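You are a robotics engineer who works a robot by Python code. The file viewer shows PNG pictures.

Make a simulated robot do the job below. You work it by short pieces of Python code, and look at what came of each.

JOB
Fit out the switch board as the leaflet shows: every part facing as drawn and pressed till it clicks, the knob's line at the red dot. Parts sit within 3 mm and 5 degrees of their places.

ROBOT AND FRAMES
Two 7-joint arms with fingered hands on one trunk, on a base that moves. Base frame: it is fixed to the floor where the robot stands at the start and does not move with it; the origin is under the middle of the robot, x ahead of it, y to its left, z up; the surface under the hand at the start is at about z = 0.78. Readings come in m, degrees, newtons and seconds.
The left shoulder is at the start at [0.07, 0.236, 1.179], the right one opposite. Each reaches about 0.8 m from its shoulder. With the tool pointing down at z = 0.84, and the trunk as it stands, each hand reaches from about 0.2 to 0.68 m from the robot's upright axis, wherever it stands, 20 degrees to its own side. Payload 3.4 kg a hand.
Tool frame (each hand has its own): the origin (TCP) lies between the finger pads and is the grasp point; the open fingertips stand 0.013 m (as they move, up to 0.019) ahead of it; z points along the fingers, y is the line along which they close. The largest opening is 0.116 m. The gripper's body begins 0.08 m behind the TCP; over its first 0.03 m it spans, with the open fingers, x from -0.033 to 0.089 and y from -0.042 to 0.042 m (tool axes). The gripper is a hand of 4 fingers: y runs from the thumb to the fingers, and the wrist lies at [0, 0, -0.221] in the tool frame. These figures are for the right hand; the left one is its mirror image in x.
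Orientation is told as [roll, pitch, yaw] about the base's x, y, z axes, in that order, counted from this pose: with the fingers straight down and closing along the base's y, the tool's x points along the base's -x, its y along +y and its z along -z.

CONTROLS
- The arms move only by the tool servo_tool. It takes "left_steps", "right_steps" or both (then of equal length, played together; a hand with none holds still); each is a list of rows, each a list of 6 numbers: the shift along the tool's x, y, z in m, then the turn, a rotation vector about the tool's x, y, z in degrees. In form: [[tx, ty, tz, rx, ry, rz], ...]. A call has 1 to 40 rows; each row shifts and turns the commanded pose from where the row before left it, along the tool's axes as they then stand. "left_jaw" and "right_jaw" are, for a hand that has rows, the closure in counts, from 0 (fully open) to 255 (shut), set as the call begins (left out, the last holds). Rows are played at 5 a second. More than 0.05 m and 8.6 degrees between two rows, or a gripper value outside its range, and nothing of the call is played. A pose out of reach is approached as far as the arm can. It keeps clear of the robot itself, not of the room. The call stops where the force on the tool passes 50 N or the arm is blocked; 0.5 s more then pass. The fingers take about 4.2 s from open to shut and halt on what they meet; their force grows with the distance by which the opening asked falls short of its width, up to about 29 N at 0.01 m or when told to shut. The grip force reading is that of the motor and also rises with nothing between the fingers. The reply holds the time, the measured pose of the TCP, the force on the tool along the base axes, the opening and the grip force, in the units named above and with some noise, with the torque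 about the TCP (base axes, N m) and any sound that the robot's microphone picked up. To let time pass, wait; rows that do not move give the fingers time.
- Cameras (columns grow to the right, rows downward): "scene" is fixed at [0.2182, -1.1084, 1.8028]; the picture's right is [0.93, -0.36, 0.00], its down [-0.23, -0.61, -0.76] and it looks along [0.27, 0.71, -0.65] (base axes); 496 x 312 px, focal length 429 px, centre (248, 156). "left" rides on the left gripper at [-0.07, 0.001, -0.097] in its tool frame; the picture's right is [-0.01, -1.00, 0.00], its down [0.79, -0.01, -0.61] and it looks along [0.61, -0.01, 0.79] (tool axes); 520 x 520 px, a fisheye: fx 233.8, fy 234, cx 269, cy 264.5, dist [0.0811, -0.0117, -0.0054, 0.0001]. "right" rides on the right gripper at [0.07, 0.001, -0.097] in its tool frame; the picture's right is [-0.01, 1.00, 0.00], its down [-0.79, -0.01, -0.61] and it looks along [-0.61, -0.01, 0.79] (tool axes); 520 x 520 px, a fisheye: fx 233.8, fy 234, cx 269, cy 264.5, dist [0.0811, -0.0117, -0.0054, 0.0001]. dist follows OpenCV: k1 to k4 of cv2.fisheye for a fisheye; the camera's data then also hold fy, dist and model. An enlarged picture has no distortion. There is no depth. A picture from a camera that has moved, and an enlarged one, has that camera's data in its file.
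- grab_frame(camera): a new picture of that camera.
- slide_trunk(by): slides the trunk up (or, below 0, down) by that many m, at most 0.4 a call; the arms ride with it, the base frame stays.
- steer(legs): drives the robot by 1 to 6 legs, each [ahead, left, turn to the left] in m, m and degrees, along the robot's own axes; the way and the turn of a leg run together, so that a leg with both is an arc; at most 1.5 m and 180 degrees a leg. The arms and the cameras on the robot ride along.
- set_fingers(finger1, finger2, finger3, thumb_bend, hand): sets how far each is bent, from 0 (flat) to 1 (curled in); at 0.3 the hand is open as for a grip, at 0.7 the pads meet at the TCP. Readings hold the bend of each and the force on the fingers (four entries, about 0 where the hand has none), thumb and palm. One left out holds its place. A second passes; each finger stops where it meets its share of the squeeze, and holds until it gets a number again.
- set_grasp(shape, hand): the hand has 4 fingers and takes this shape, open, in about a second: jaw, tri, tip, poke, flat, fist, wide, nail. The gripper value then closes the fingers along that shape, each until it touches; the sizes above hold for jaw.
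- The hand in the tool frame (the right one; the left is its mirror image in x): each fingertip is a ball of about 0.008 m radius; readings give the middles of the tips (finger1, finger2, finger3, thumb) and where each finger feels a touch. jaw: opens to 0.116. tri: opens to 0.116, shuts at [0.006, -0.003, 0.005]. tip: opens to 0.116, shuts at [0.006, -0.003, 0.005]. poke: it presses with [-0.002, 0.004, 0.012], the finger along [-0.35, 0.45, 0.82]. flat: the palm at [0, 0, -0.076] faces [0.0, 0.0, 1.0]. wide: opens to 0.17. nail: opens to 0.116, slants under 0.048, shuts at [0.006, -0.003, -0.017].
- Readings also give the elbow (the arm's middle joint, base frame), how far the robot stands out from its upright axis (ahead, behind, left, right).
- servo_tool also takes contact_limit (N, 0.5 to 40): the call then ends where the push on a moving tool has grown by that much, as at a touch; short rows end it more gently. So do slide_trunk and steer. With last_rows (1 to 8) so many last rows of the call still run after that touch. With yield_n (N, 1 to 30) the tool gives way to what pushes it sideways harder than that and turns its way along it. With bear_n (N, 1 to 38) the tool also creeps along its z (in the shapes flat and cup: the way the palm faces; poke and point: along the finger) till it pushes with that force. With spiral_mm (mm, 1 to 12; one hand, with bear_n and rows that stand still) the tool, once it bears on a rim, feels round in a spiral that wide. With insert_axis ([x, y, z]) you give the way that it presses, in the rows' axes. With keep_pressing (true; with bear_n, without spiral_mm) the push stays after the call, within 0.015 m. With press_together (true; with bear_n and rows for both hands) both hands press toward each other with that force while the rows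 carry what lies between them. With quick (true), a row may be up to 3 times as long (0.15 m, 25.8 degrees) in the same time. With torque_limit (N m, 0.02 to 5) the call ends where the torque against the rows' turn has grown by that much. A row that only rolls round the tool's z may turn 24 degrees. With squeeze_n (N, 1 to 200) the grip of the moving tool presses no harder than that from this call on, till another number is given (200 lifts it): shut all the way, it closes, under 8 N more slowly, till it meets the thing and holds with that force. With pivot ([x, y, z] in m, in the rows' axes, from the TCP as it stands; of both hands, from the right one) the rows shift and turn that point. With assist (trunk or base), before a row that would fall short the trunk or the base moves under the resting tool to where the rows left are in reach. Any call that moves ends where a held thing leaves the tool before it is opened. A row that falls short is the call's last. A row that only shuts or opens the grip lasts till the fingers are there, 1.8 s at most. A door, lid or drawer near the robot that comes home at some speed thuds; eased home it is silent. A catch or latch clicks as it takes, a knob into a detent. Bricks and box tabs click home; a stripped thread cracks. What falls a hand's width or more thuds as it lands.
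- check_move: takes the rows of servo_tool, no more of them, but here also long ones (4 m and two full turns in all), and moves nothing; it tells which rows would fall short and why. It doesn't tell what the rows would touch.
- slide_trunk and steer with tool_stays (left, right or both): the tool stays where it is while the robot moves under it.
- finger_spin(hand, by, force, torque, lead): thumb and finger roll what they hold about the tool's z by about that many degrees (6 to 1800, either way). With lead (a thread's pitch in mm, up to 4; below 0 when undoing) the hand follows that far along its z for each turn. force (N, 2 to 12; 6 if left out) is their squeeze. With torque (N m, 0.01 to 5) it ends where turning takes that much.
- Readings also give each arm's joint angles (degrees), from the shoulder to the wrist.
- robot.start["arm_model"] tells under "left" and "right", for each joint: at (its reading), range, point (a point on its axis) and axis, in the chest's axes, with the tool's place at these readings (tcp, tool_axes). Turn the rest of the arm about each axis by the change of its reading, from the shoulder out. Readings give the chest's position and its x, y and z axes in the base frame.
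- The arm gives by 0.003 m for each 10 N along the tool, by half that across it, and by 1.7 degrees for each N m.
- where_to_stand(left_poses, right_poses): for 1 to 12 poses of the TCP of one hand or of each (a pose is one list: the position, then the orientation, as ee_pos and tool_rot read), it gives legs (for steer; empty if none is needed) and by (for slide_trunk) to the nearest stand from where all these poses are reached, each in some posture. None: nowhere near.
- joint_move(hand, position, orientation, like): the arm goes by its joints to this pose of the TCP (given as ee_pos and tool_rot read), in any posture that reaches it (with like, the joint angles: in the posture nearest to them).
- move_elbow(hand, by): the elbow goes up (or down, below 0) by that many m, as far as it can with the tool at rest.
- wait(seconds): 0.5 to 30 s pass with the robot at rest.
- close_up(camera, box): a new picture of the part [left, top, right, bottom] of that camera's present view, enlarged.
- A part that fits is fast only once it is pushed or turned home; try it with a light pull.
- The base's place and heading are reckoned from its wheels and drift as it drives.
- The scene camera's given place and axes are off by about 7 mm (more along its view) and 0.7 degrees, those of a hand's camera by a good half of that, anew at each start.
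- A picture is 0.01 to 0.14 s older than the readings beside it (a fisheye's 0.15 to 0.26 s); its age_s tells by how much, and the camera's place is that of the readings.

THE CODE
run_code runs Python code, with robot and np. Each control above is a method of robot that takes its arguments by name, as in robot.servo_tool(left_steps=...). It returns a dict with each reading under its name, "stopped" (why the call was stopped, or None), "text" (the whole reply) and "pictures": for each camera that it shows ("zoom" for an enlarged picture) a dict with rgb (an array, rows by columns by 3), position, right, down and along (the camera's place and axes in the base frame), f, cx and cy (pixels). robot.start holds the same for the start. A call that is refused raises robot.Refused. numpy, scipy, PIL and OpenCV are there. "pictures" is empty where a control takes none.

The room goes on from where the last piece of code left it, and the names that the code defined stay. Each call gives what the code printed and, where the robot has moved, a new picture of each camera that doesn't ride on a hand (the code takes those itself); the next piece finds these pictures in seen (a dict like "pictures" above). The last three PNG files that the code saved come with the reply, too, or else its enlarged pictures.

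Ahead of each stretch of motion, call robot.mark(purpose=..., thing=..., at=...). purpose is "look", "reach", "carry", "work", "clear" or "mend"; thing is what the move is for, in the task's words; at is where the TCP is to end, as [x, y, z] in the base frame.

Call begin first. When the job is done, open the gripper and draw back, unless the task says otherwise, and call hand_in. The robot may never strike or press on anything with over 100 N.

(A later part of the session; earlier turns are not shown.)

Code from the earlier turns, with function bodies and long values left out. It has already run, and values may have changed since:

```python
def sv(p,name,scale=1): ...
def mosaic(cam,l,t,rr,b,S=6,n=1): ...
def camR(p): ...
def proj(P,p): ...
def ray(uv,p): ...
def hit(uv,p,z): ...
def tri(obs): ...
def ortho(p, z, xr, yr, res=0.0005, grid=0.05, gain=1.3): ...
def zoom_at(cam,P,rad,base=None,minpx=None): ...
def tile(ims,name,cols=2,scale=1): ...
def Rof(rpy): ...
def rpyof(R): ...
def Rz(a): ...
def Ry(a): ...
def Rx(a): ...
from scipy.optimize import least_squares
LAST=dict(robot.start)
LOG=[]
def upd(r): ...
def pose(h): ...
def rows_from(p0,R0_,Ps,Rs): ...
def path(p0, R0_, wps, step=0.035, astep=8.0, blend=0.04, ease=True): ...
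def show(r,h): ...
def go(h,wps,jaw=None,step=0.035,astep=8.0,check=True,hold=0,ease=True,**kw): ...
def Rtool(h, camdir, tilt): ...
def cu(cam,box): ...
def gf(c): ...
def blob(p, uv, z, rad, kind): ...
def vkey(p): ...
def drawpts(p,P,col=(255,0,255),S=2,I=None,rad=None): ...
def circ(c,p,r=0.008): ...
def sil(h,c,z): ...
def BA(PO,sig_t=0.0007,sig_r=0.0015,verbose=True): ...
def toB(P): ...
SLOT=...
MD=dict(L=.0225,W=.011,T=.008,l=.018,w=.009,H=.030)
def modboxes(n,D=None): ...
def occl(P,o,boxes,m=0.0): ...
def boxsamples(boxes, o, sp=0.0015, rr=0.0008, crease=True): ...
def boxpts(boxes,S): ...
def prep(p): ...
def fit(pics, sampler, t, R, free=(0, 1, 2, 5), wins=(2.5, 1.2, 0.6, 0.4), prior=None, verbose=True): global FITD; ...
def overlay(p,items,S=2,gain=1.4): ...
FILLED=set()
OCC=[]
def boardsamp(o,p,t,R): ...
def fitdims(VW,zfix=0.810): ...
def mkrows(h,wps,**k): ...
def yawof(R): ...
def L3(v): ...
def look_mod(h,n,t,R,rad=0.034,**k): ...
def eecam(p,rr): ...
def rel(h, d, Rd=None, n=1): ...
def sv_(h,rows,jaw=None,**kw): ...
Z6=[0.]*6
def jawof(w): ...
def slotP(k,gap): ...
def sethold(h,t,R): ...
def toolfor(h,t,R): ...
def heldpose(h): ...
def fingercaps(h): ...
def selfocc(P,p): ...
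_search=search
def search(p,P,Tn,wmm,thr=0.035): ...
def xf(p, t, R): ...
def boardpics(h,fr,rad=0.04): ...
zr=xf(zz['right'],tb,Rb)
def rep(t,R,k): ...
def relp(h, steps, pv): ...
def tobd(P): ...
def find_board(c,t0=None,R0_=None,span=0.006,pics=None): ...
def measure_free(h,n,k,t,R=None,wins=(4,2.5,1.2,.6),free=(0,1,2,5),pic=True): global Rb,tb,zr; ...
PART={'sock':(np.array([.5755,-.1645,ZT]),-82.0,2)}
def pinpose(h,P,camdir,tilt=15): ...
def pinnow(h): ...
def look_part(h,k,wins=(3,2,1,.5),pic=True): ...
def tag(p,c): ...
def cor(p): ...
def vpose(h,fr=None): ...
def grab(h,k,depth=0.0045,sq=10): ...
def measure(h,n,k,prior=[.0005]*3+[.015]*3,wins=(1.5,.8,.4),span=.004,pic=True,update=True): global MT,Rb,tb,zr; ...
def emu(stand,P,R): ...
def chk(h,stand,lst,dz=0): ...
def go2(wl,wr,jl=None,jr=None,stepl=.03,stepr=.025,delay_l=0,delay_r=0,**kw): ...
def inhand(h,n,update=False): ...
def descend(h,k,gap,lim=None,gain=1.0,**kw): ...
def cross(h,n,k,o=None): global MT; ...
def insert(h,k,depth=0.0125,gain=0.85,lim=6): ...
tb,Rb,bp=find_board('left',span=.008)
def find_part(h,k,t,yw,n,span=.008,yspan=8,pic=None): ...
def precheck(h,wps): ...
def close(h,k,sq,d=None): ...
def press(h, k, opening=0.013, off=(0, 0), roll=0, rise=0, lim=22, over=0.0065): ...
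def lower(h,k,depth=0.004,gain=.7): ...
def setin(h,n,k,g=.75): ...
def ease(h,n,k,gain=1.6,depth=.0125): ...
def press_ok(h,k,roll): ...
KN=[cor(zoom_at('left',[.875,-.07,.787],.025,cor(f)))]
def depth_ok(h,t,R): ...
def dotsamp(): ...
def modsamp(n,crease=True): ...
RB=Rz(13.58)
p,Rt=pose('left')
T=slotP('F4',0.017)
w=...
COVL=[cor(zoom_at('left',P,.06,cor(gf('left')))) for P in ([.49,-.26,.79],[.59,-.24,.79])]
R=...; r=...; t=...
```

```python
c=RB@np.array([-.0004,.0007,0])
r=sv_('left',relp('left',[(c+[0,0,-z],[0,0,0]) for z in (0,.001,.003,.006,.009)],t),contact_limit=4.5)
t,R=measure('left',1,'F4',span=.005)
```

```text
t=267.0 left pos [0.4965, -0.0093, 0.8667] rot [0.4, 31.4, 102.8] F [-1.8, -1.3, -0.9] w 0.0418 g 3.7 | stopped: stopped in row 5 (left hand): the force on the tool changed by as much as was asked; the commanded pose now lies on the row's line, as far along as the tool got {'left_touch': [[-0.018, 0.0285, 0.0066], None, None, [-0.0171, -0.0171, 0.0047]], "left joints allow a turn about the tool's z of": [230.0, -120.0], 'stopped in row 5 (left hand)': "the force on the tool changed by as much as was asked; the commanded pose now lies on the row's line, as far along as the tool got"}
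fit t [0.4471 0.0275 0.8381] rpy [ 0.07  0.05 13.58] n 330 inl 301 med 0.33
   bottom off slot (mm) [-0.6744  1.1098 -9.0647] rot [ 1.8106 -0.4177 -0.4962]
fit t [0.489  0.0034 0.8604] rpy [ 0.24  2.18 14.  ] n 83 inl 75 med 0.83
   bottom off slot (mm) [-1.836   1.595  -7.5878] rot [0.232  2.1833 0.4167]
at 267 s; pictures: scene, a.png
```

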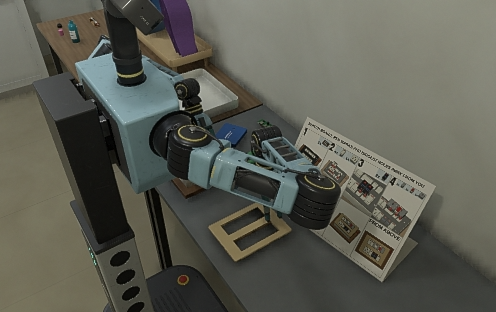

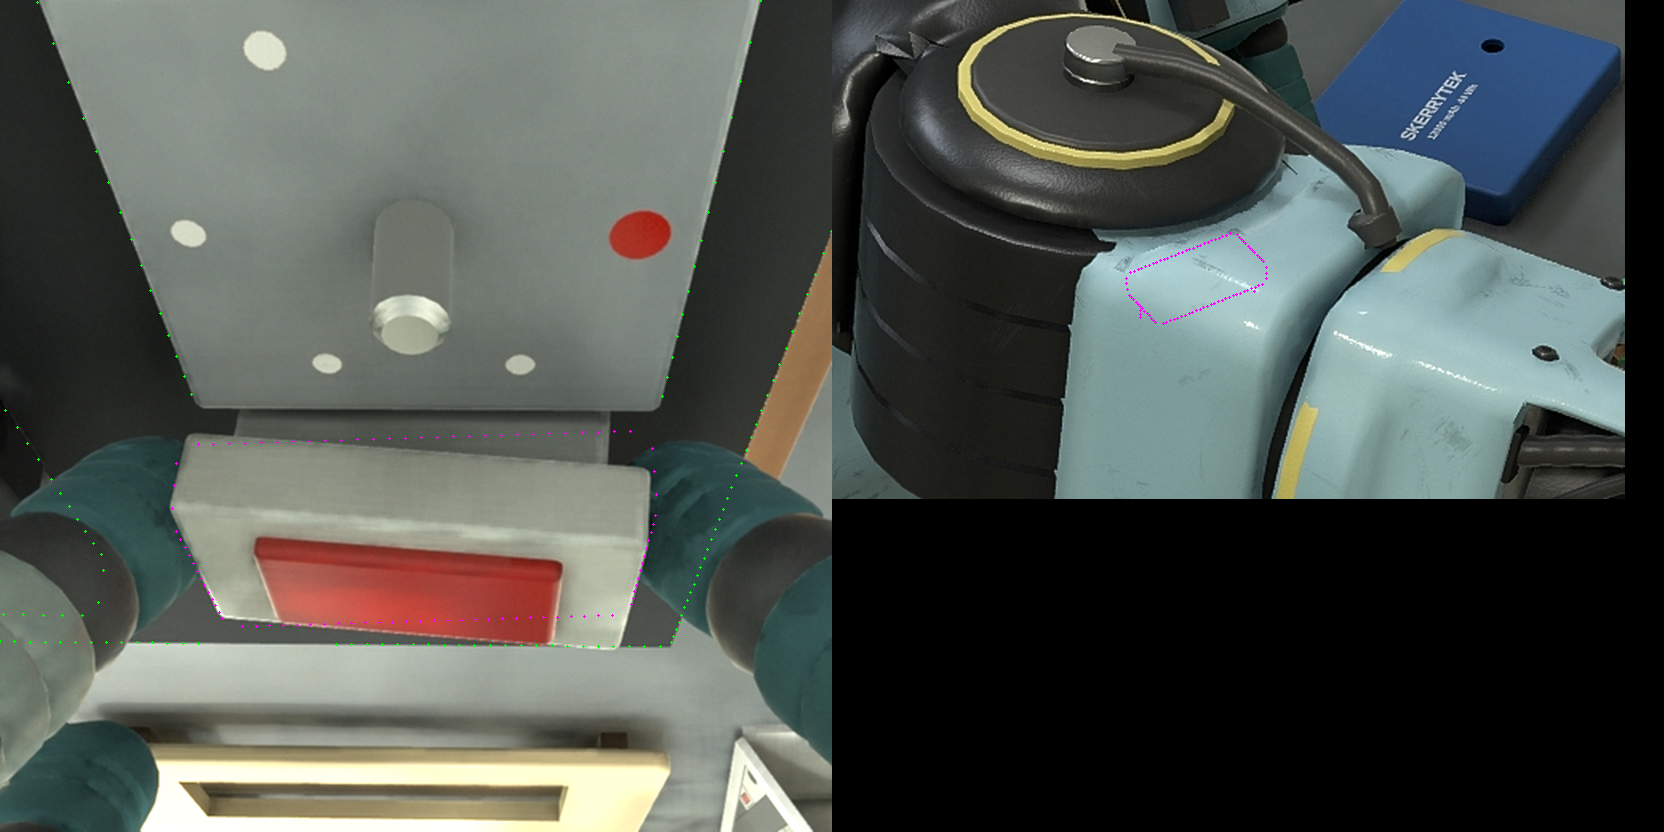

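```python
top=lambda o,p,t,R:(lambda b:boxpts(b,boxsamples(b,o)))(modboxes(1)[:1])
t,R=fit([zr],top,slotP('F4',-.007),RB@Ry(-4),free=range(6),wins=(2,1,.5),prior=[.002,.002,.003,.03,.1,.01]);e=rep(t,R,'F4');MT=(t,R,e)
if e[2]<-.005:
    pv=pinnow('left');pp=tobd(pv);tp=slotP('F4',-.020);tg=tp+RB@np.array([0,.002,0]);tg[2]=t[2]+.0138+.003;d=tg-pp
    robot.mark(purpose='work',thing='lamp',at=L3(pose('left')[0]+d-[0,0,tg[2]-tp[2]-.010]))
    r=sv_('left',[Z6],jaw=jawof(0.063));print(r['left_fingertips'],r['left_finger forces'])
    if max(r['left_finger forces'])<.5:
        r=sv_('left',relp('left',[(d*[0,0,.6],[0,0,0]),(d*[.3,.3,.9],[0,0,0]),(d,[0,0,0])],pv))
        t,R=measure_free('left',1,'F4',t,free=(0,1,2,4))
```

```text
fit t [0.4884 0.002  0.8611] rpy [-2.86 -4.57 13.21] n 140 inl 137 med 0.28
   bottom off slot (mm) [ 0.6417 -1.2107 -6.8148] rot [-2.8769 -4.5563 -0.4811]
t=268.4 left pos [0.4969, -0.0093, 0.8671] rot [0.3, 31.4, 102.7] F [0.4, 0.5, 0.5] w 0.0674 g 0.1 | stopped: None {'left_mean force': [-0.44, 0.11, -0.41], 'right_mean force': [-0.08, -0.09, -0.14], "left joints allow a turn about the tool's z of": [230.0, -120.0]}
[[-0.019, 0.0414, 0.0044], [0.0193, 0.0522, 0.0054], [0.0193, -0.0365, 0.0036], [-0.0193, -0.041, 0.0053]] [0.0, 0.0, 0.0, 0.1, 0.0, 0.1]
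t=269.8 left pos [0.4925, -0.0089, 0.8917] rot [0.3, 31.4, 102.7] F [-0.6, -0.6, -0.1] w 0.0633 g 0.0 | stopped: None {"left joints allow a turn about the tool's z of": [230.0, -110.0]}
fit t [0.4478 0.027  0.8393] rpy [ 0.03  0.05 13.57] n 548 inl 515 med 0.25
top above grid (mm), centred fit: 21.2
fit t [0.4886 0.0026 0.8606] rpy [-0.08 -0.35 13.58] n 55 inl 39 med 0.76
   bottom off slot (mm) [-1.1367  0.6882 -7.3601] rot [-0.0836 -0.3459  0.    ]
at 270 s; pictures: scene, a.png
```

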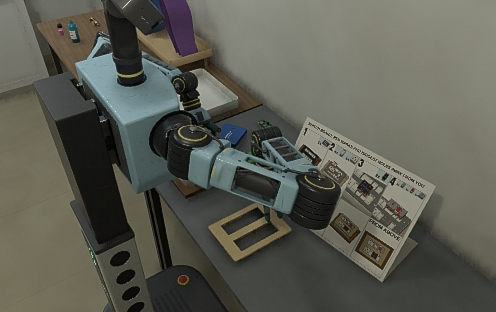

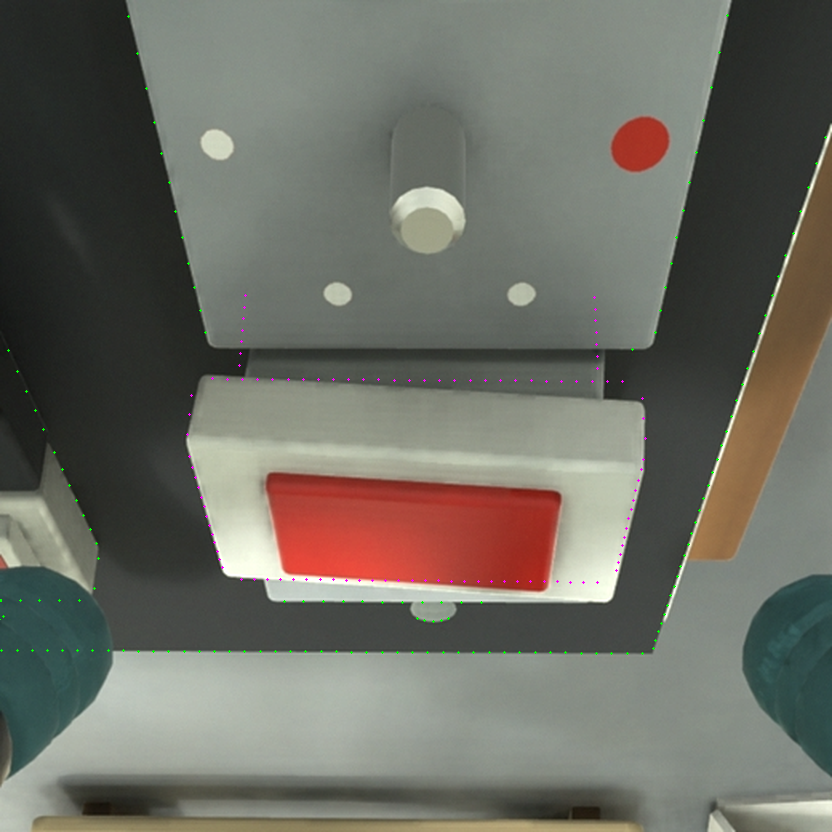

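```python
r=sv_('left',[Z6],jaw=jawof(0.009),squeeze_n=200);print(r['left_fingertips'])
if r['left_width']>.013: r=sv_('left',[Z6]);print(r['left_fingertips'])
tb,Rb,_=find_board('left',span=.004);e=RB.T@(tobd(pinnow('left'))-tp);print('tips over the seated top',e*1000)
c=-RB@np.array([e[0]-0.0,e[1]-.002,0])*.7;dz=e[2]-(.009+.002+.0075)
r=sv_('left',relp('left',[(c+np.array([0,0,-z]),[0,0,0]) for z in np.linspace(.003,dz,5)],pv),contact_limit=10);print(r['left_finger forces'])
tb,Rb,_=find_board('left',span=.004);zr=xf(cor(zoom_at('left',tp+[0,0,.005],.04,cor(gf('left')))),tb,Rb)
t,R=fit([zr],top,slotP('F4',-.010),RB@Ry(-1),free=range(6),wins=(3,2,1,.5),prior=[.002,.002,.003,.03,.1,.01]);e=rep(t,R,'F4')
tile([overlay(zr,[(top,t,R)],1.6)],'a.png',1)
```

```text
t=271.4 left pos [0.4925, -0.009, 0.8917] rot [0.3, 31.4, 102.7] F [0.2, 0.6, -0.9] w 0.0087 g 0.3 | stopped: None {'left_mean force': [0.11, -0.15, 0.01], 'right_mean force': [0.02, -0.26, -0.02], "left joints allow a turn about the tool's z of": [230.0, -110.0]}
[[-0.0193, 0.0127, 0.0052], [0.0189, 0.0124, 0.0045], [0.019, -0.0129, 0.005], [-0.019, -0.0132, 0.005]]
fit t [0.4478 0.0268 0.8394] rpy [ 0.07  0.06 13.55] n 385 inl 357 med 0.53
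tips over the seated top [ 0.2026  2.6004 29.2311]
t=273.0 left pos [0.494, -0.0107, 0.8806] rot [0.4, 31.3, 102.8] F [-0.4, -1.0, 4.6] w 0.0089 g 0.0 | stopped: None {'left_touch': [[-0.023, 0.0139, 0.0148], None, None, [-0.0227, -0.0127, 0.0138]], "left joints allow a turn about the tool's z of": [230.0, -110.0]}
[2.6, 0.0, 0.0, 0.1, 1.6, 0.0]
fit t [0.4486 0.0267 0.8378] rpy [ 0.02 -0.01 13.6 ] n 342 inl 311 med 0.46
fit t [0.4888 0.0014 0.8561] rpy [ 3.14 -1.12 14.13] n 119 inl 103 med 0.35
   bottom off slot (mm) [ -0.8179   1.1701 -11.8632] rot [ 3.1437 -1.1025  0.5781]
at 273 s; pictures: scene, a.png
```

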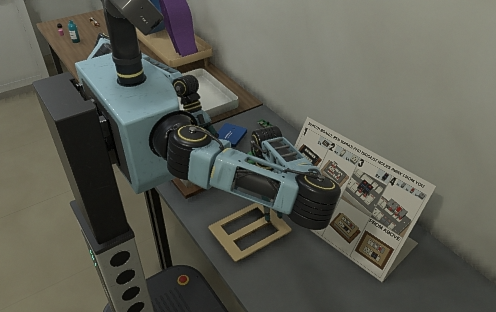

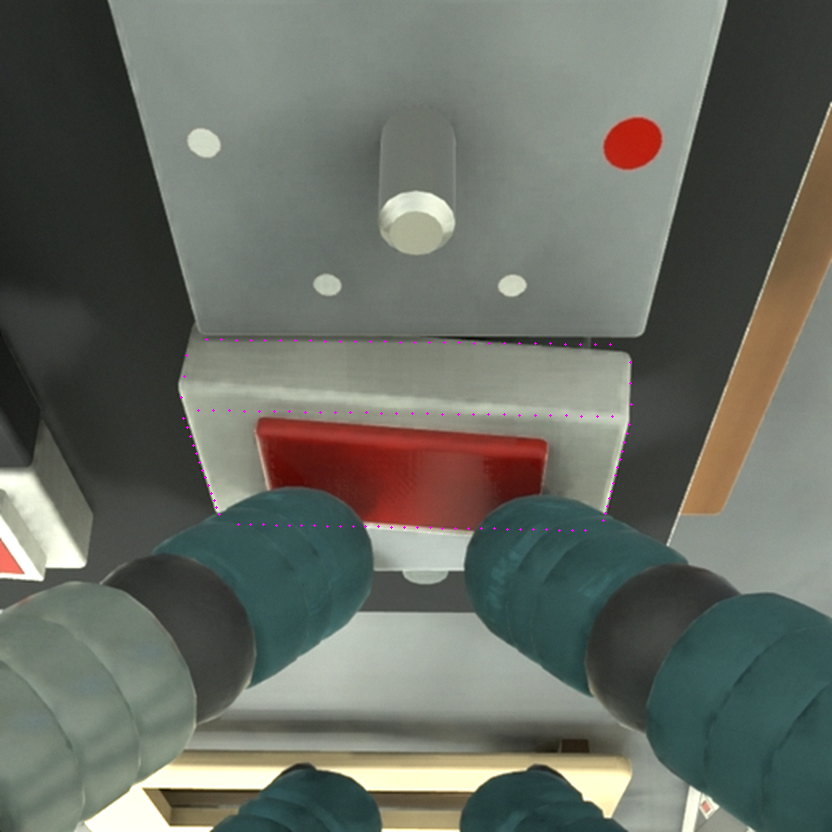

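```python
import inspect
f=gf('left');z=cor(zoom_at('left',slotP('F4',-.012),0.04,cor(f)))
tile([f['rgb'],z['rgb']],'a.png',2,1.5)
print(LAST['left_fingertips'],LAST['left_finger forces'],LAST['left_contact_force'])
print([ (k,LAST[k]) for k in LAST if k.startswith('left')])
print(slotP('F4',-.02), tobd(pinnow('left')))
```

```text
[[-0.0193, 0.0127, 0.0052], [0.0191, 0.0129, 0.0052], [0.019, -0.0129, 0.005], [-0.0175, -0.0119, 0.005]] [2.6, 0.0, 0.0, 0.1, 1.6, 0.0] [-0.4, -1.0, 4.6]
[('left_ee_pos', [0.494, -0.0107, 0.8806]), ('left_tool_rot', [0.4, 31.3, 102.8]), ('left_contact_force', [-0.4, -1.0, 4.6]), ('left_ft_torque', [0.03, 0.07, 0.04]), ('left_width', 0.0089), ('left_grasp_force', 0.0), ('left_shape', 'jaw'), ('left_bend', [0.67, 0.67, 0.67, 0.67]), ('left_finger forces', [2.6, 0.0, 0.0, 0.1, 1.6, 0.0]), ('left_fingertips', [[-0.0193, 0.0127, 0.0052], [0.0191, 0.0129, 0.0052], [0.019, -0.0129, 0.005], [-0.0175, -0.0119, 0.005]]), ('left_joint angles', [39.5, 72.7, -71.3, 137.0, -104.7, 53.0, 56.7]), ('left_elbow', [0.2622, 0.3155, 1.1385]), ('left_mean force', [0.11, -0.15, 0.01]), ("left joints allow a turn about the tool's z of", [230.0, -110.0]), ('left_touch', [[-0.023, 0.0139, 0.0148], None, None, [-0.0227, -0.0127, 0.0138]])]
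[0.4901 0.0022 0.848 ] [0.4903 0.0031 0.8677]
at 273 s; pictures: a.png
```

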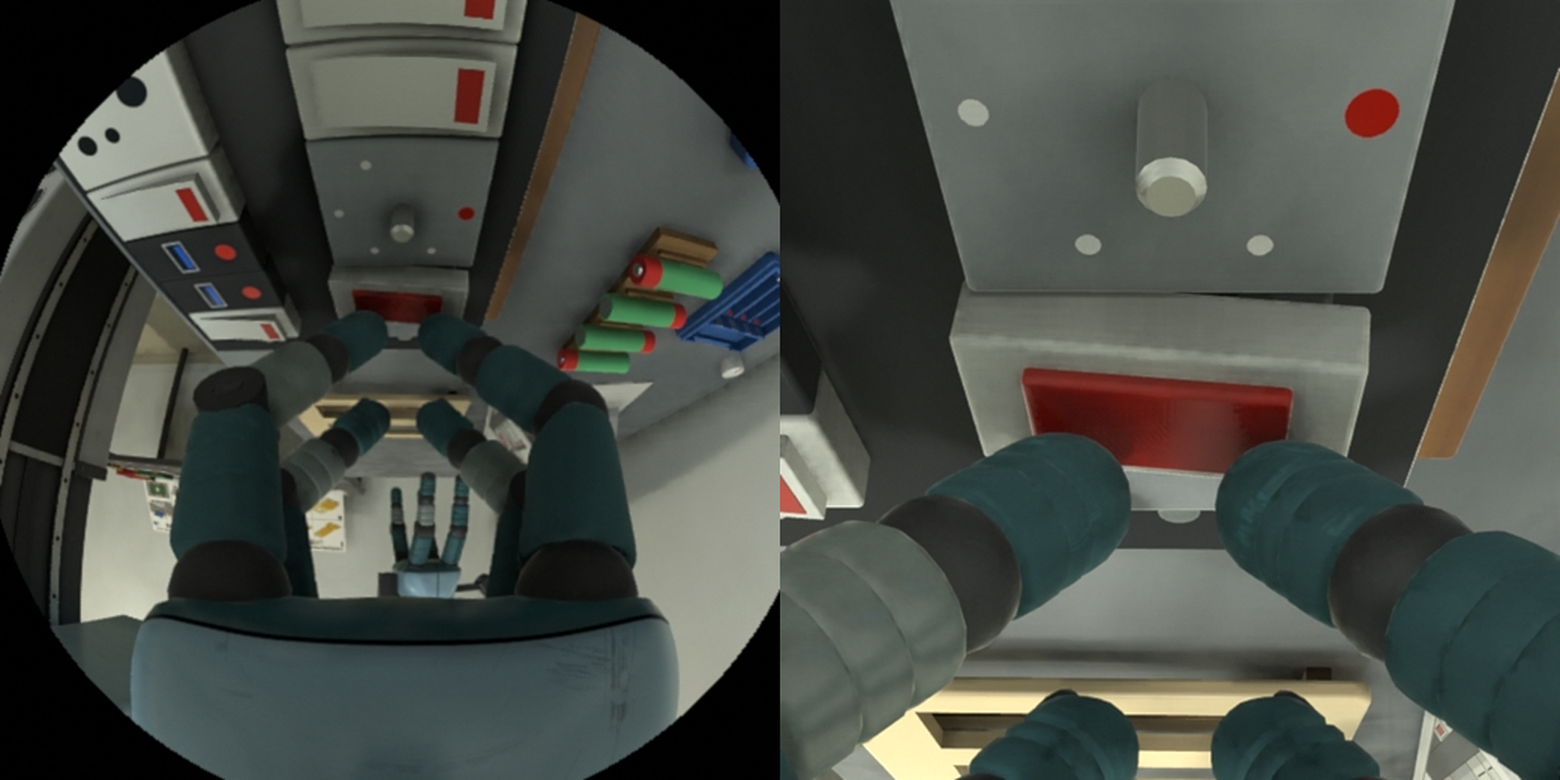

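```python
h='left';pv=pinnow(h);aw=RB[:,0]
robot.mark(purpose='work',thing='lamp',at=L3(pose(h)[0]-[0,0,.012]))
st=[(aw*.001+[0,0,-.001],RB@np.array([0,3,0]))]+[(aw*.0015+[0,0,-z],RB@np.array([0,3,0])) for z in (.004,.007,.010,.013,.015)]
r=sv_(h,relp(h,st,pv)+[Z6],contact_limit=22)
print(r['left_finger forces'],r['left_fingertips'])
t,R=measure_free('left',1,'F4',slotP('F4',-.018),wins=(3,2,1,.6))
```

```text
t=274.9 left pos [0.495, -0.0114, 0.8722] rot [3.5, 31.2, 104.5] F [0.5, -1.9, 23.7] w 0.0098 g 0.1 | stopped: None {'left_touch': [[-0.0233, 0.0133, 0.0136], None, None, [-0.0238, -0.0146, 0.0139]], "left joints allow a turn about the tool's z of": [220.0, -120.0], 'heard': 'snap'}
[16.8, 0.0, 0.0, 0.0, 6.5, 0.0] [[-0.0187, 0.0128, 0.0043], [0.0191, 0.0129, 0.0052], [0.019, -0.0129, 0.005], [-0.0176, -0.0132, 0.0052]]
fit t [0.4468 0.0257 0.8385] rpy [ 0.18  0.24 13.55] n 325 inl 291 med 0.34
top above grid (mm), centred fit: 8.0
fit t [0.49   0.0037 0.848 ] rpy [ 0.    0.   12.64] n 33 inl 30 med 0.02
   bottom off slot (mm) [  0.3524   1.5159 -20.0042] rot [ 0.      0.     -0.9357]
at 275 s; pictures: scene, a.png
```

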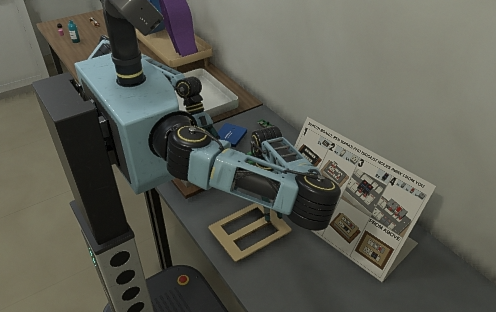

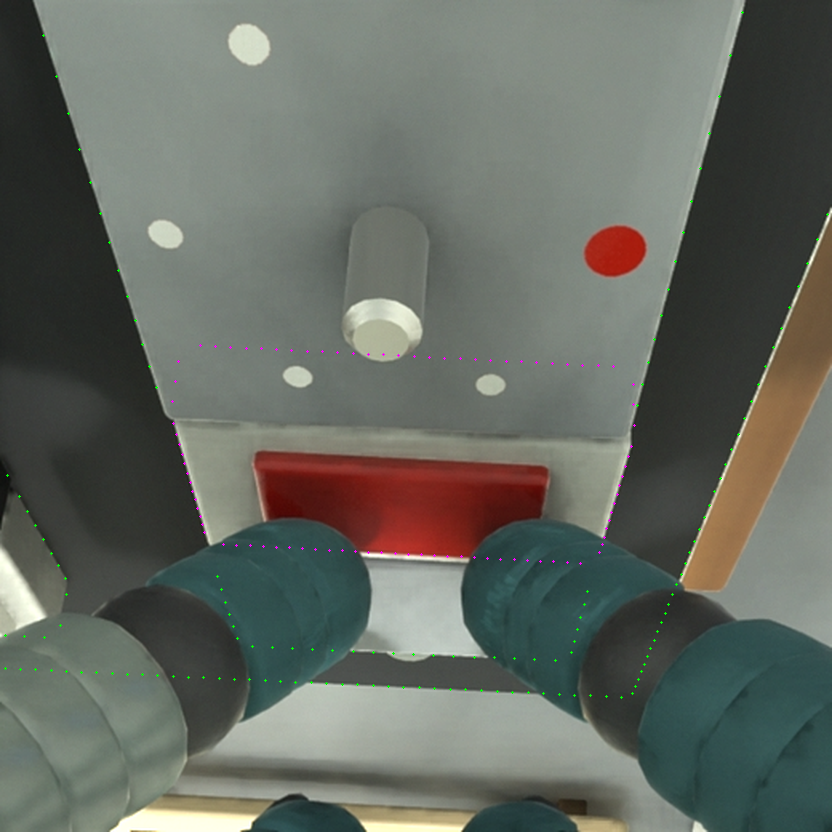

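```python
FILLED.add('F4');OCC[:]=[]
KP=np.array([.875,-.072,.786])
f=gf('left');zl=cor(zoom_at('left',KP,0.03,cor(f)))
fr=gf('right');print(proj(KP,cor(fr)))
fs=gf('scene');
tile([k['rgb'] for k in KN]+[zl['rgb'],fr['rgb'],f['rgb']],'a.png',3,1)
for k in KN+[zl]: print(k['position'],k['f'])
```

```text
[ 25.7172 -21.4773]
[0.7665 0.014  0.9365] 880.2
[ 0.767  -0.01    0.8778] 733.5
[0.7171 0.0602 0.9103] 872.5
[0.4721 0.0981 0.9181] 640.4
at 275 s; pictures: a.png
```

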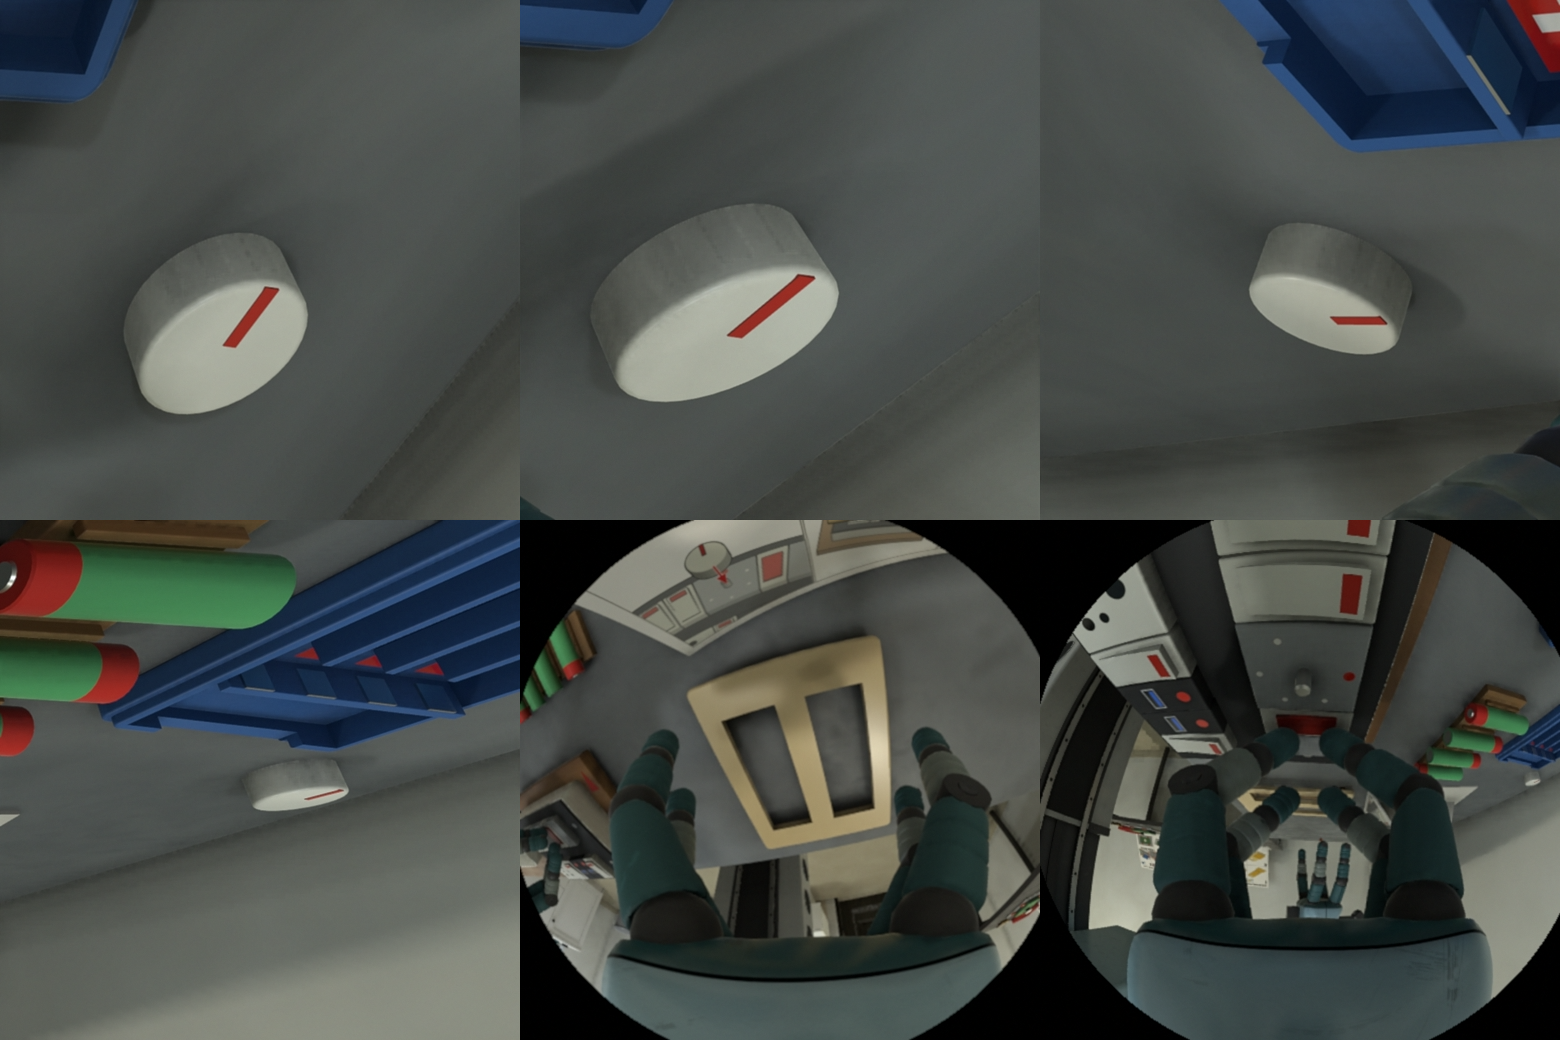

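```python
def redmask(p):
    a=p['rgb'].astype(float);return (a[...,0]>a[...,1]*1.7)&(a[...,0]>60)
from scipy import ndimage as ndi
ends=[[(229,346),(272,289)],[(734-520,336),(807-520,277)],[(1335-1040,320),(1385-1040,320)]]
KNc=[cor(k) for k in KN]
def tri2(obs):
    A=np.zeros((3,3));b=np.zeros(3)
    for (u,v),p in obs:
        d=p['along']+p['right']*(u-p['cx'])/p['f']+p['down']*(v-p['cy'])/p['f'];d/=np.linalg.norm(d)
        M=np.eye(3)-np.outer(d,d);A+=M;b+=M@p['position']
    return np.linalg.solve(A,b)
a=tri2([(e[0],p) for e,p in zip(ends,KNc)]);b=tri2([(e[1],p) for e,p in zip(ends,KNc)])
print(a,b,np.linalg.norm(b-a),np.degrees(np.arctan2(*(b-a)[1::-1])))
for e,p in zip(ends,KNc): print(proj(a,p)-e[0],proj(b,p)-e[1])
```

```text
[ 0.8818 -0.0756  0.789 ] [ 0.8812 -0.0641  0.7892] 0.011447347409057226 92.8186298656528
[ 0.7777 -1.876 ] [ 1.2955 -3.0921]
[0.4316 3.8977] [-1.0083  5.1067]
[-0.0071 -1.7783] [ 0.1701 -1.3184]
at 275 s; pictures: none, as the robot has not moved
```

```python
KD=dict(r=.013,H=.010,rr=.001,l0=.001,l1=.0125,lw=.001,lz=.0002)
def knobsamp(o,p,t,R,line=True,body=True):
    r,H,rr=KD['r'],KD['H'],KD['rr'];P=[];T=[];W=[]
    az=np.arctan2(o[1],o[0]);dh=np.hypot(o[0],o[1]);half=np.arccos(min(r/dh,1))
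    if body:
        for a in np.arange(0,2*np.pi,2*np.pi/60):
            n=np.array([np.cos(a),np.sin(a),0]);tt=np.array([-n[1],n[0],0]);da=abs((a-az+np.pi)%(2*np.pi)-np.pi)
            if da>half+.15: # far top silhouette
                c=n*(r-rr)+[0,0,-rr];m=np.cross(tt,o-c);m/=np.linalg.norm(m);m*=np.sign(m@(n+[0,0,1]));P.append(c+rr*m);T.append(tt);W.append(1)
            elif da<half-.15:
                P.append(n*r+[0,0,-H]);T.append(tt);W.append(.6)
                P.append(n*(r-rr*.29)+[0,0,-rr*.29]);T.append(tt);W.append(.15)
        if dh>r:
            for s in (-1,1):
                n=np.array([np.cos(az+s*half),np.sin(az+s*half),0])
                for z in np.linspace(.002,H-.0015,6): P.append(n*r+[0,0,-z]);T.append([0,0,1]);W.append(1)
    if line:
        for s in (-1,1):
            for x in np.linspace(KD['l0']+.001,KD['l1']-.001,10): P.append([x,s*KD['lw'],KD['lz']]);T.append([1,0,0]);W.append(1)
    return np.array(P,float),np.array(T,float),np.array(W,float)
ims=[]
for e,p in zip(ends,KNc):
    a=hit(e[0],p,.7892);b=hit(e[1],p,.7892);y=np.degrees(np.arctan2(*(b-a)[1::-1]));print(a,b,y,np.linalg.norm(b-a))
    R=Rz(y);t=a-R[:,0]*.001;t[2]=.789;p['cam_']=p['cam'];p['cam']='scene'
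    t,R=fit([p],knobsamp,t,R,free=(0,1,2,5),wins=(1,.6,.4))
    ims.append(overlay(p,[(knobsamp,t,R)],2)[300:900,100:800])
tile(ims,'a.png',2,1)
```

```text
[ 0.8817 -0.0758  0.7892] [ 0.8814 -0.0647  0.7892] 91.76949419405142 0.011151729566238684
fit t [ 0.8829 -0.0773  0.7887] rpy [ 0.    0.   98.43] n 51 inl 44 med 0.57
[ 0.8807 -0.0748  0.7892] [ 0.8804 -0.0634  0.7892] 91.27129578189853 0.011380871930149382
fit t [ 0.8754 -0.073   0.7936] rpy [ 0.    0.   92.21] n 47 inl 40 med 0.46
[ 0.8821 -0.0757  0.7892] [ 0.8817 -0.0644  0.7892] 92.35561219634718 0.01131359073014475
fit t [ 0.8763 -0.0725  0.7937] rpy [ 0.    0.   94.93] n 66 inl 46 med 0.73
at 275 s; pictures: a.png
```

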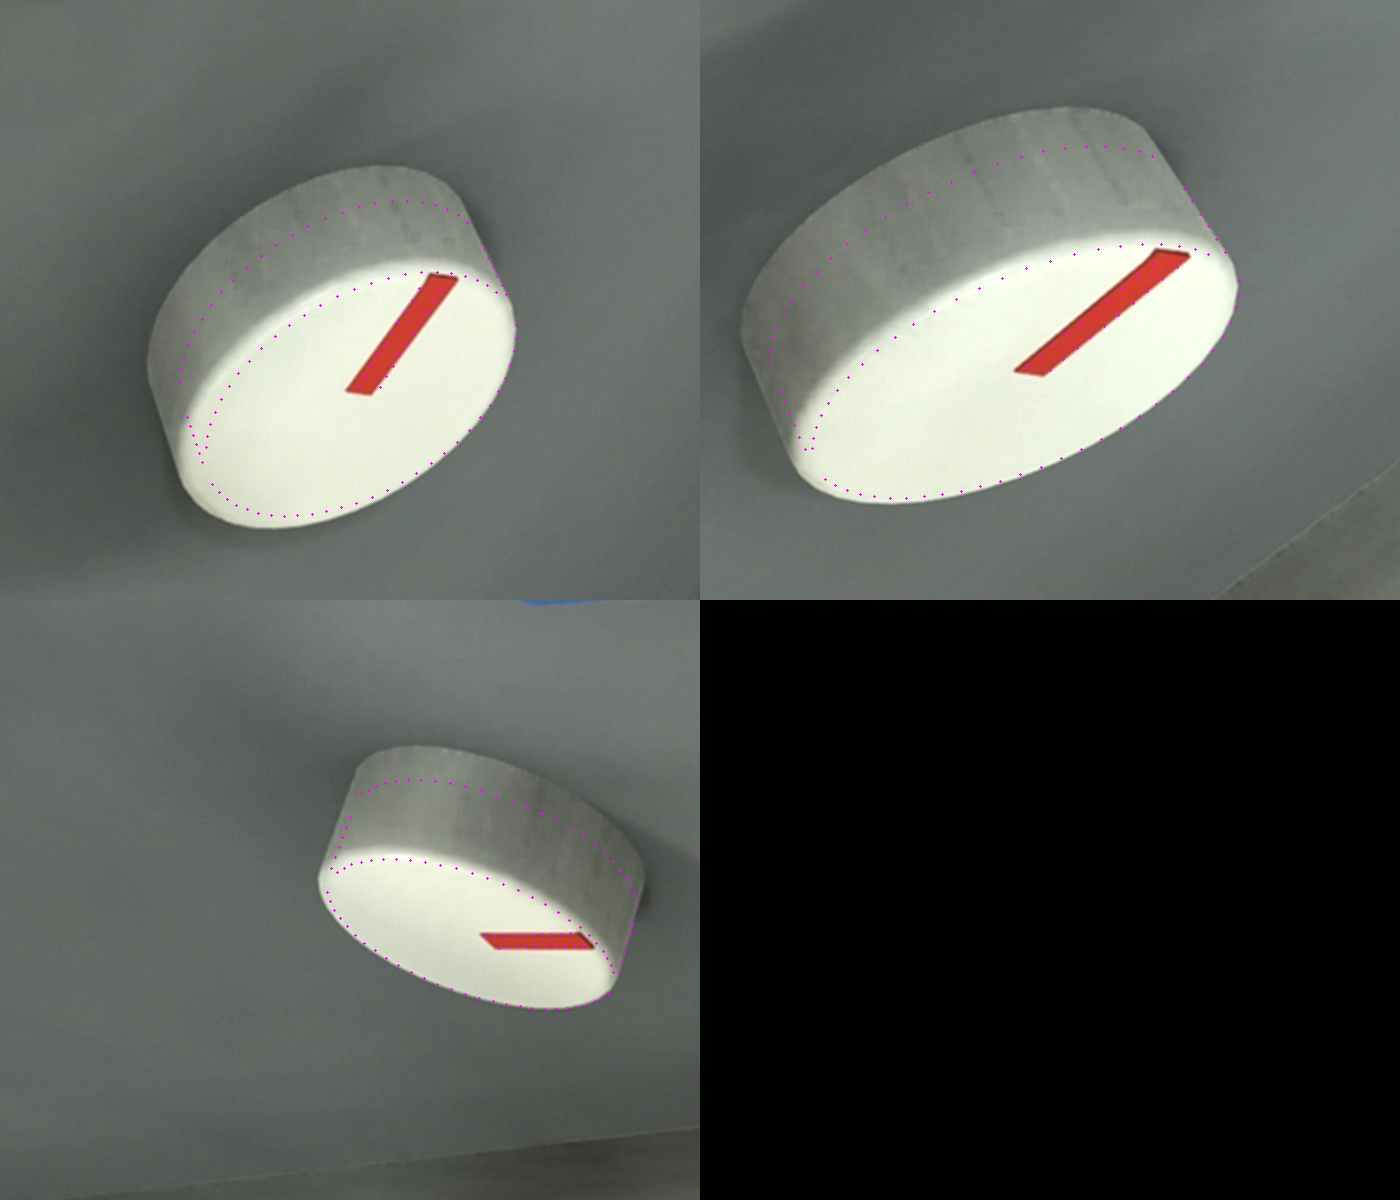

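```python
def fitk(pics,t,yaw,keys,wins=(2,1.2,.8,.5,.4),tablez=None):
    x=np.r_[t,yaw,[KD[k] for k in keys]]
    def un(x):
        for k,v in zip(keys,x[4:]): KD[k]=v
        return x[:3],Rz(x[3])
    for w in wins:
        t,R=un(x);D=[]
        for p in pics:
            o=R.T@(p['position']-t);P,T,W=knobsamp(o,p,t,R);q,n,ok=_search(p,P@R.T+t,T@R.T,w,.035);D.append((p,o,q,n,ok,W,dict(KD)))
        def res(x):
            t,R=un(x);out=[]
            for p,o,q,n,ok,W,K0 in D:
                o2=o*KD['r']/K0['r'];P,_,_=knobsamp(o2,p,t,R);out.append((((proj(P@R.T+t,p)-q)*n).sum(1)*W)[ok])
            if tablez: out.append(np.repeat((t[2]-KD['H']-tablez)*1e3,20))
            return np.concatenate(out)
        s=least_squares(res,x,loss='cauchy',f_scale=max(1,2*w),x_scale=[.001]*3+[1]+[.001]*len(keys));x=s.x
    t,R=un(x);print(t,x[3],{k:round(KD[k]*1000,2) for k in keys},'med',np.median(np.abs(s.fun)).round(2),len(s.fun));return t,R
KD.update(r=.014,H=.014,rr=.0015,lw=.00115)
t,R=fitk(KNc,np.array([.8815,-.0768,.789]),92,['r','H','lw'])
ims=[]
for p in KNc:
    t2,R2=fitk([p],t,92,['r','H','lw'],tablez=.779);ims.append(overlay(p,[(knobsamp,t2,R2)],2)[300:900,100:800]);KD.update(r=.014,H=.014)
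tile(ims,'a.png',2,1);print(PART)
```

```text
[ 0.8828 -0.0786  0.7879] 92.94647539870704 {'r': np.float64(14.17), 'H': np.float64(14.57), 'lw': np.float64(1.27)} med 0.28 198
Traceback (most recent call last):
  File "code101", line 22, in <module>
    t2,R2=fitk([p],t,92,['r','H','lw'],tablez=.779);ims.append(overlay(p,[(knobsamp,t2,R2)],2)[300:900,100:800]);KD.update(r=.014,H=.014)
          ~~~~^^^^^^^^^^^^^^^^^^^^^^^^^^^^^^^^^^^^^
  File "code101", line 16, in fitk
    s=least_squares(res,x,loss='cauchy',f_scale=max(1,2*w),x_scale=[.001]*3+[1]+[.001]*len(keys));x=s.x
  File "code101", line 13, in res
    o2=o*KD['r']/K0['r'];P,_,_=knobsamp(o2,p,t,R);out.append((((proj(P@R.T+t,p)-q)*n).sum(1)*W)[ok])
                                                                ~~~~~~~~~~~~~~~^~
ValueError: operands could not be broadcast together with shapes (115,2) (111,2)
at 275 s; pictures: none, as the robot has not moved
```

```python
h='left';KT=np.array([.8775,-.0745,.793]);KY=92.9
for cd,tl in [(183,35),(180,33),(180,31),(175,33)]:
    print(cd,tl)
    precheck(h,[pinpose(h,pinnow(h)+[0.01,0,.04],104,31),pinpose(h,KT+[-.03,.005,.08],cd,tl),pinpose(h,KT+[0.005,0,.02],cd,tl),pinpose(h,KT+[0.005,-.003,-.006],cd,tl),pinpose(h,KT+[-.03,0,.08],cd,tl),pinpose(h,slotP('F3',.03),cd-79.3,tl),pinpose(h,slotP('F3',-.01),cd-79.3,tl)])
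print([ (r['left_ee_pos'],r['left_tool_rot'],r['left_elbow']) for r in LOG if r['left_ee_pos'][0]>.84])
```

```text
183 35
left hand would fall short: row 4 (row 4: the arm is stretched; short by 0.015 m and 0.0 degrees; another posture of the arm reaches the last pose; with assist the robot looks for a place from which the rows are in reach)
180 33
left hand would fall short: row 4 (row 4: the arm is stretched; short by 0.018 m and 0.0 degrees; another posture of the arm reaches the last pose; with assist the robot looks for a place from which the rows are in reach)
180 31
left hand would fall short: row 3, 4 (row 3: the arm is stretched; short by 0.006 m and 0.0 degrees; another posture of the arm reaches the last pose; with assist the robot looks for a place from which the rows are in reach)
175 33
left hand would fall short: row 4 (row 4: the arm is stretched; short by 0.017 m and 0.0 degrees; another posture of the arm reaches the last pose; with assist the robot looks for a place from which the rows are in reach)
[([0.8595, 0.0644, 0.8408], [-0.1, 31.9, 179.7], [0.4574, 0.1692, 1.0763]), ([0.8739, 0.0641, 0.8171], [0.2, 32.3, 179.2], [0.4642, 0.1479, 1.0749]), ([0.8655, 0.0635, 0.8303], [0.2, 32.3, 179.3], [0.4586, 0.1636, 1.0747])]
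at 275 s; pictures: scene
```

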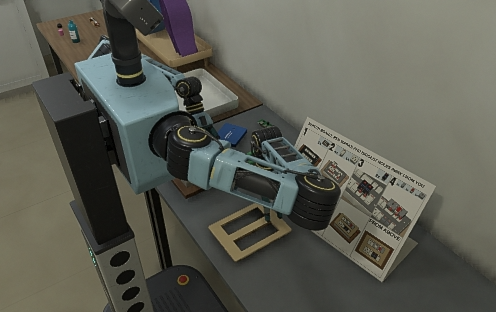

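```python
print([k for k in LAST if not k.startswith(('left','right'))])
for k in LAST:
    if 'chest' in k or 'trunk' in k or 'stand' in k or 'base' in k: print(k,LAST[k])
ck=[k for k in LAST if 'trunk' in k]
print([(r['time_s'],r[ck[0]]) for r in LOG][::3] if ck else None)
fr=gf('right');c=cor(fr)
cs=[(688-520,690-520),(879-520,636-520),(890-520,824-520),(768-520,850-520)]
for uv in cs: print(hit(uv,c,.80))
ZC=[cor(zoom_at('right',hit(uv,c,.80),.035,c)) for uv in cs]
tile([z['rgb'] for z in ZC]+[z['rgb'] for z in COVL][:2],'a.png',3,1)
print(len(COVL),[z['position'] for z in COVL])
```

```text
['stopped', 'text', 'time_s', 'trunk travel left (down, up)', 'robot x, y, heading', 'stands out', 'chest position', 'chest axes', 'pictures', 'arm_model', 'stopped in row 6 (right hand)', 'stopped in row 8 (right hand)', 'heard', 'stopped in row 1 (right hand)', 'stopped in row 6 (left hand)', 'stopped in row 7 (left hand)', 'stopped in row 8 (left hand)', 'stopped in row 5 (left hand)']
trunk travel left (down, up) [-0.72, 0.22]
stands out [0.409, 0.263, 0.55, 0.531]
chest position [0.2369, -0.1935, 1.2141]
chest axes [[0.9718, 0.2359, 0.0], [-0.2359, 0.9718, 0.001], [0.0003, -0.001, 1.0]]
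[(3.6, [-0.685, 0.255]), (10.2, [-0.685, 0.255]), (15.8, [-0.685, 0.255]), (31.7, [-0.685, 0.255]), (45.0, [-0.685, 0.255]), (52.2, [-0.685, 0.255]), (56.2, [-0.685, 0.255]), (63.1, [-0.685, 0.255]), (68.2, [-0.685, 0.255]), (78.3, [-0.685, 0.255]), (90.0, [-0.685, 0.255]), (95.9, [-0.685, 0.255]), (104.8, [-0.685, 0.255]), (112.2, [-0.615, 0.325]), (120.7, [-0.755, 0.185]), (127.1, [-0.755, 0.185]), (134.9, [-0.755, 0.185]), (141.1, [-0.755, 0.185]), (148.5, [-0.755, 0.185]), (155.0, [-0.755, 0.185]), (164.3, [-0.805, 0.135]), (172.2, [-0.805, 0.135]), (177.8, [-0.805, 0.135]), (184.4, [-0.805, 0.135]), (190.8, [-0.805, 0.135]), (197.1, [-0.805, 0.135]), (202.3, [-0.805, 0.135]), (208.9, [-0.805, 0.135]), (215.4, [-0.805, 0.135]), (219.7, [-0.805, 0.135]), (226.6, [-0.805, 0.135]), (231.3, [-0.805, 0.135]), (237.9, [-0.805, 0.135]), (243.8, [-0.805, 0.135]), (255.0, [-0.72, 0.22]), (263.7, [-0.72, 0.22]), (268.4, [-0.72, 0.22]), (273.0, [-0.72, 0.22])]
[ 0.6151 -0.221   0.8   ]
[ 0.6487 -0.3671  0.8   ]
[ 0.451  -0.4142  0.8   ]
[ 0.4138 -0.265   0.8   ]
2 [array([0.47  , 0.1025, 0.9372]), array([0.47  , 0.1025, 0.9372])]
at 275 s; pictures: a.png
```

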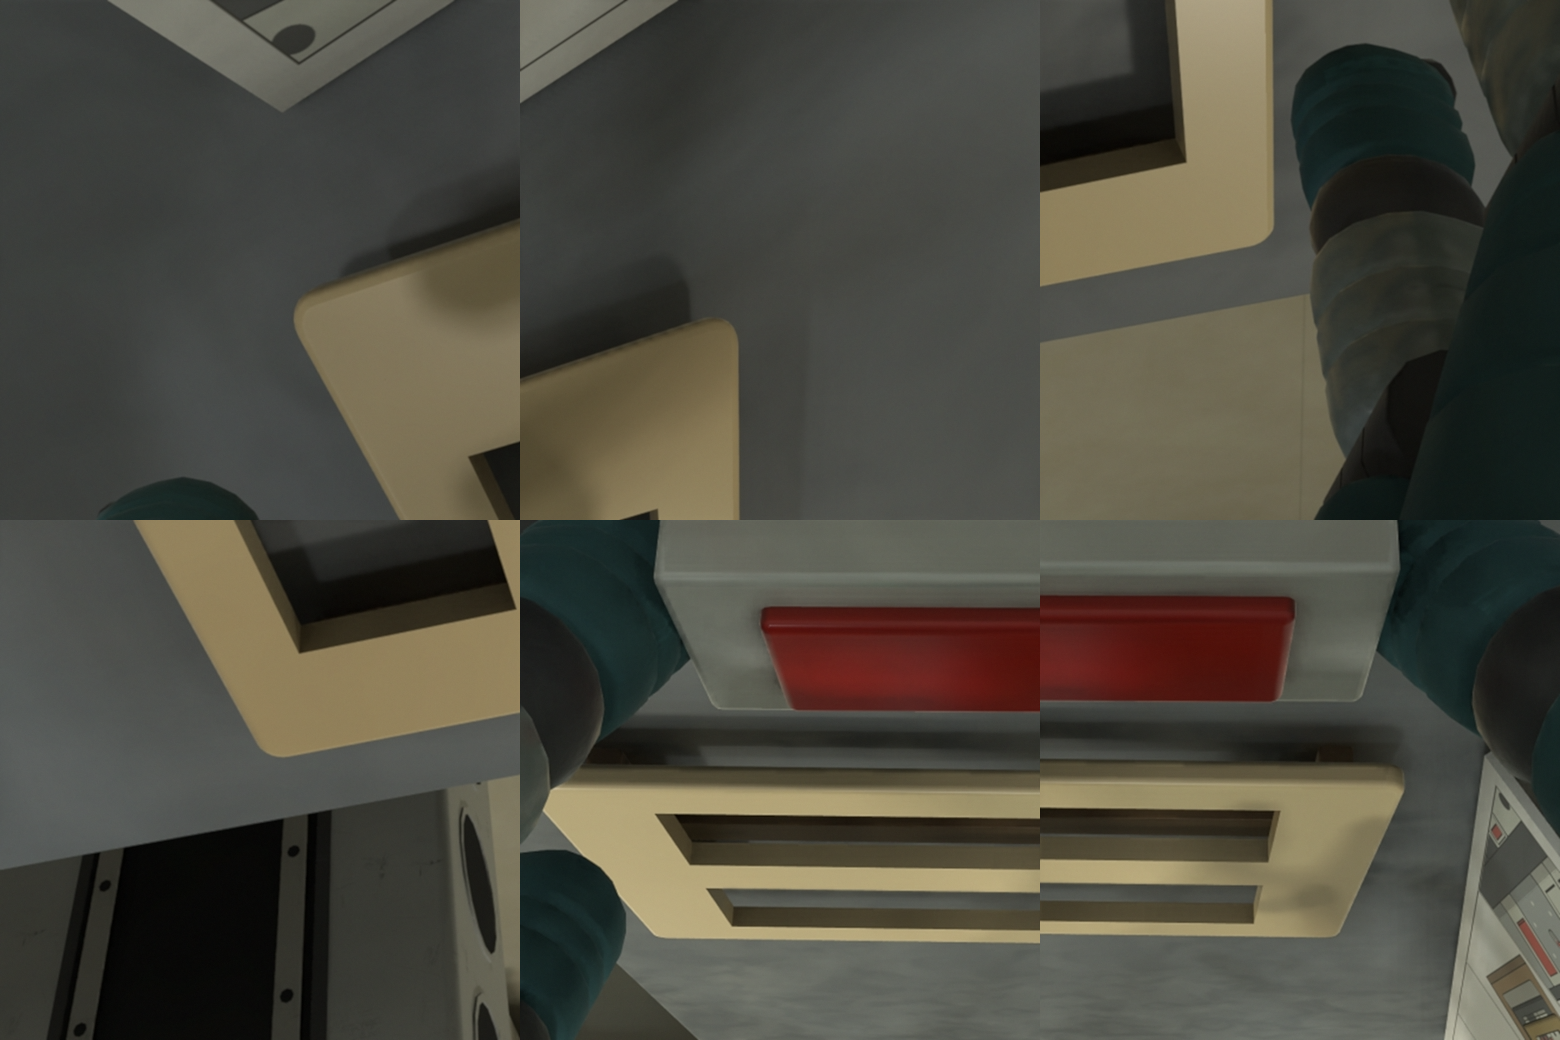

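```python
print(SLOT,MD)
CL=[cor(z) for z in COVL]
# window corner seen by both cameras
print(tri([((469,457),ZC[0]),((1280-1040,811-520),CL[1])]))
print(tri([((299,652-520),ZC[3]),((655-520,814-520),CL[0])]))
print(tri([((1186-1040,162),ZC[2]),((733-520,925-520),CL[0])]))
print(tri([((657-520,509),ZC[1]),((1254-1040,922-520),CL[1])]))
```

```text
{'F1': (0.035, 0.057, 1), 'F2': (0.035, 0.0342, 1), 'F3': (0.035, 0, 2), 'F4': (0.035, -0.0342, 1), 'F5': (0.035, -0.057, 1), 'N1': (-0.035, 0.0456, 2), 'N2': (-0.035, 0.0114, 1), 'N3': (-0.035, -0.0114, 1), 'N4': (-0.035, -0.0342, 1), 'N5': (-0.035, -0.057, 1)} {'L': 0.02263, 'W': 0.0113, 'T': 0.009, 'l': 0.0186, 'w': 0.00955, 'H': 0.029}
(array([ 0.5856, -0.2428,  0.7984]), [0.7, 0.7])
(array([ 0.4522, -0.2749,  0.799 ]), [1.6, 1.6])
(array([ 0.4791, -0.3887,  0.7983]), [2.0, 2.0])
(array([ 0.613 , -0.3574,  0.7972]), [1.1, 1.1])
at 275 s; pictures: none, as the robot has not moved
```

```python
h='left';CD,TL=181,33
robot.mark(purpose='reach',thing='knob',at=L3(pinpose(h,KT+[0,0,-.003],CD,TL)[0]))
p0,Ra=pose(h)
r=go(h,[(p0+[0.003,0,.03],Ra),pinpose(h,[.80,-.055,.895],172,TL),pinpose(h,KT+[0,0,.068],CD,TL)],jaw=jawof(0.048))
def look_knob(wins=(3,2,1,.5),keys=(),tablez=None,rad=.03):
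    global KT,KY,zk
    f=gf(h);zk=cor(zoom_at(h,KT-[0,0,.006],rad,cor(f)))
    t,R=fit([zk],knobsamp,KT,Rz(KY),free=(0,1),wins=wins,verbose=False)
    t,R=fit([zk],knobsamp,t,R,free=(0,1,5),wins=(.6,.4))
    KT=t;KY=yawof(R);print('pinch - knob top (mm)',(pinnow(h)-t)*1000)
    tile([overlay(zk,[(knobsamp,t,R)],1.5),overlay(cor(f),[],1.5)],'a.png')
KD.update(r=.0137,H=.014,lw=.0012)
look_knob();ZK1=zk
```

```text
t=278.9 left pos [0.8904, -0.0725, 0.8689] rot [0.2, 33.1, -179.2] F [0.3, 0.3, 0.2] w 0.0477 g 0.0 | stopped: None {"left joints allow a turn about the tool's z of": [310.0, -50.0]}
fit t [ 0.8765 -0.0731  0.793 ] rpy [ 0.    0.   92.52] n 99 inl 97 med 0.12
pinch - knob top (mm) [ 0.6788  0.4369 61.3355]
at 279 s; pictures: scene, a.png
```

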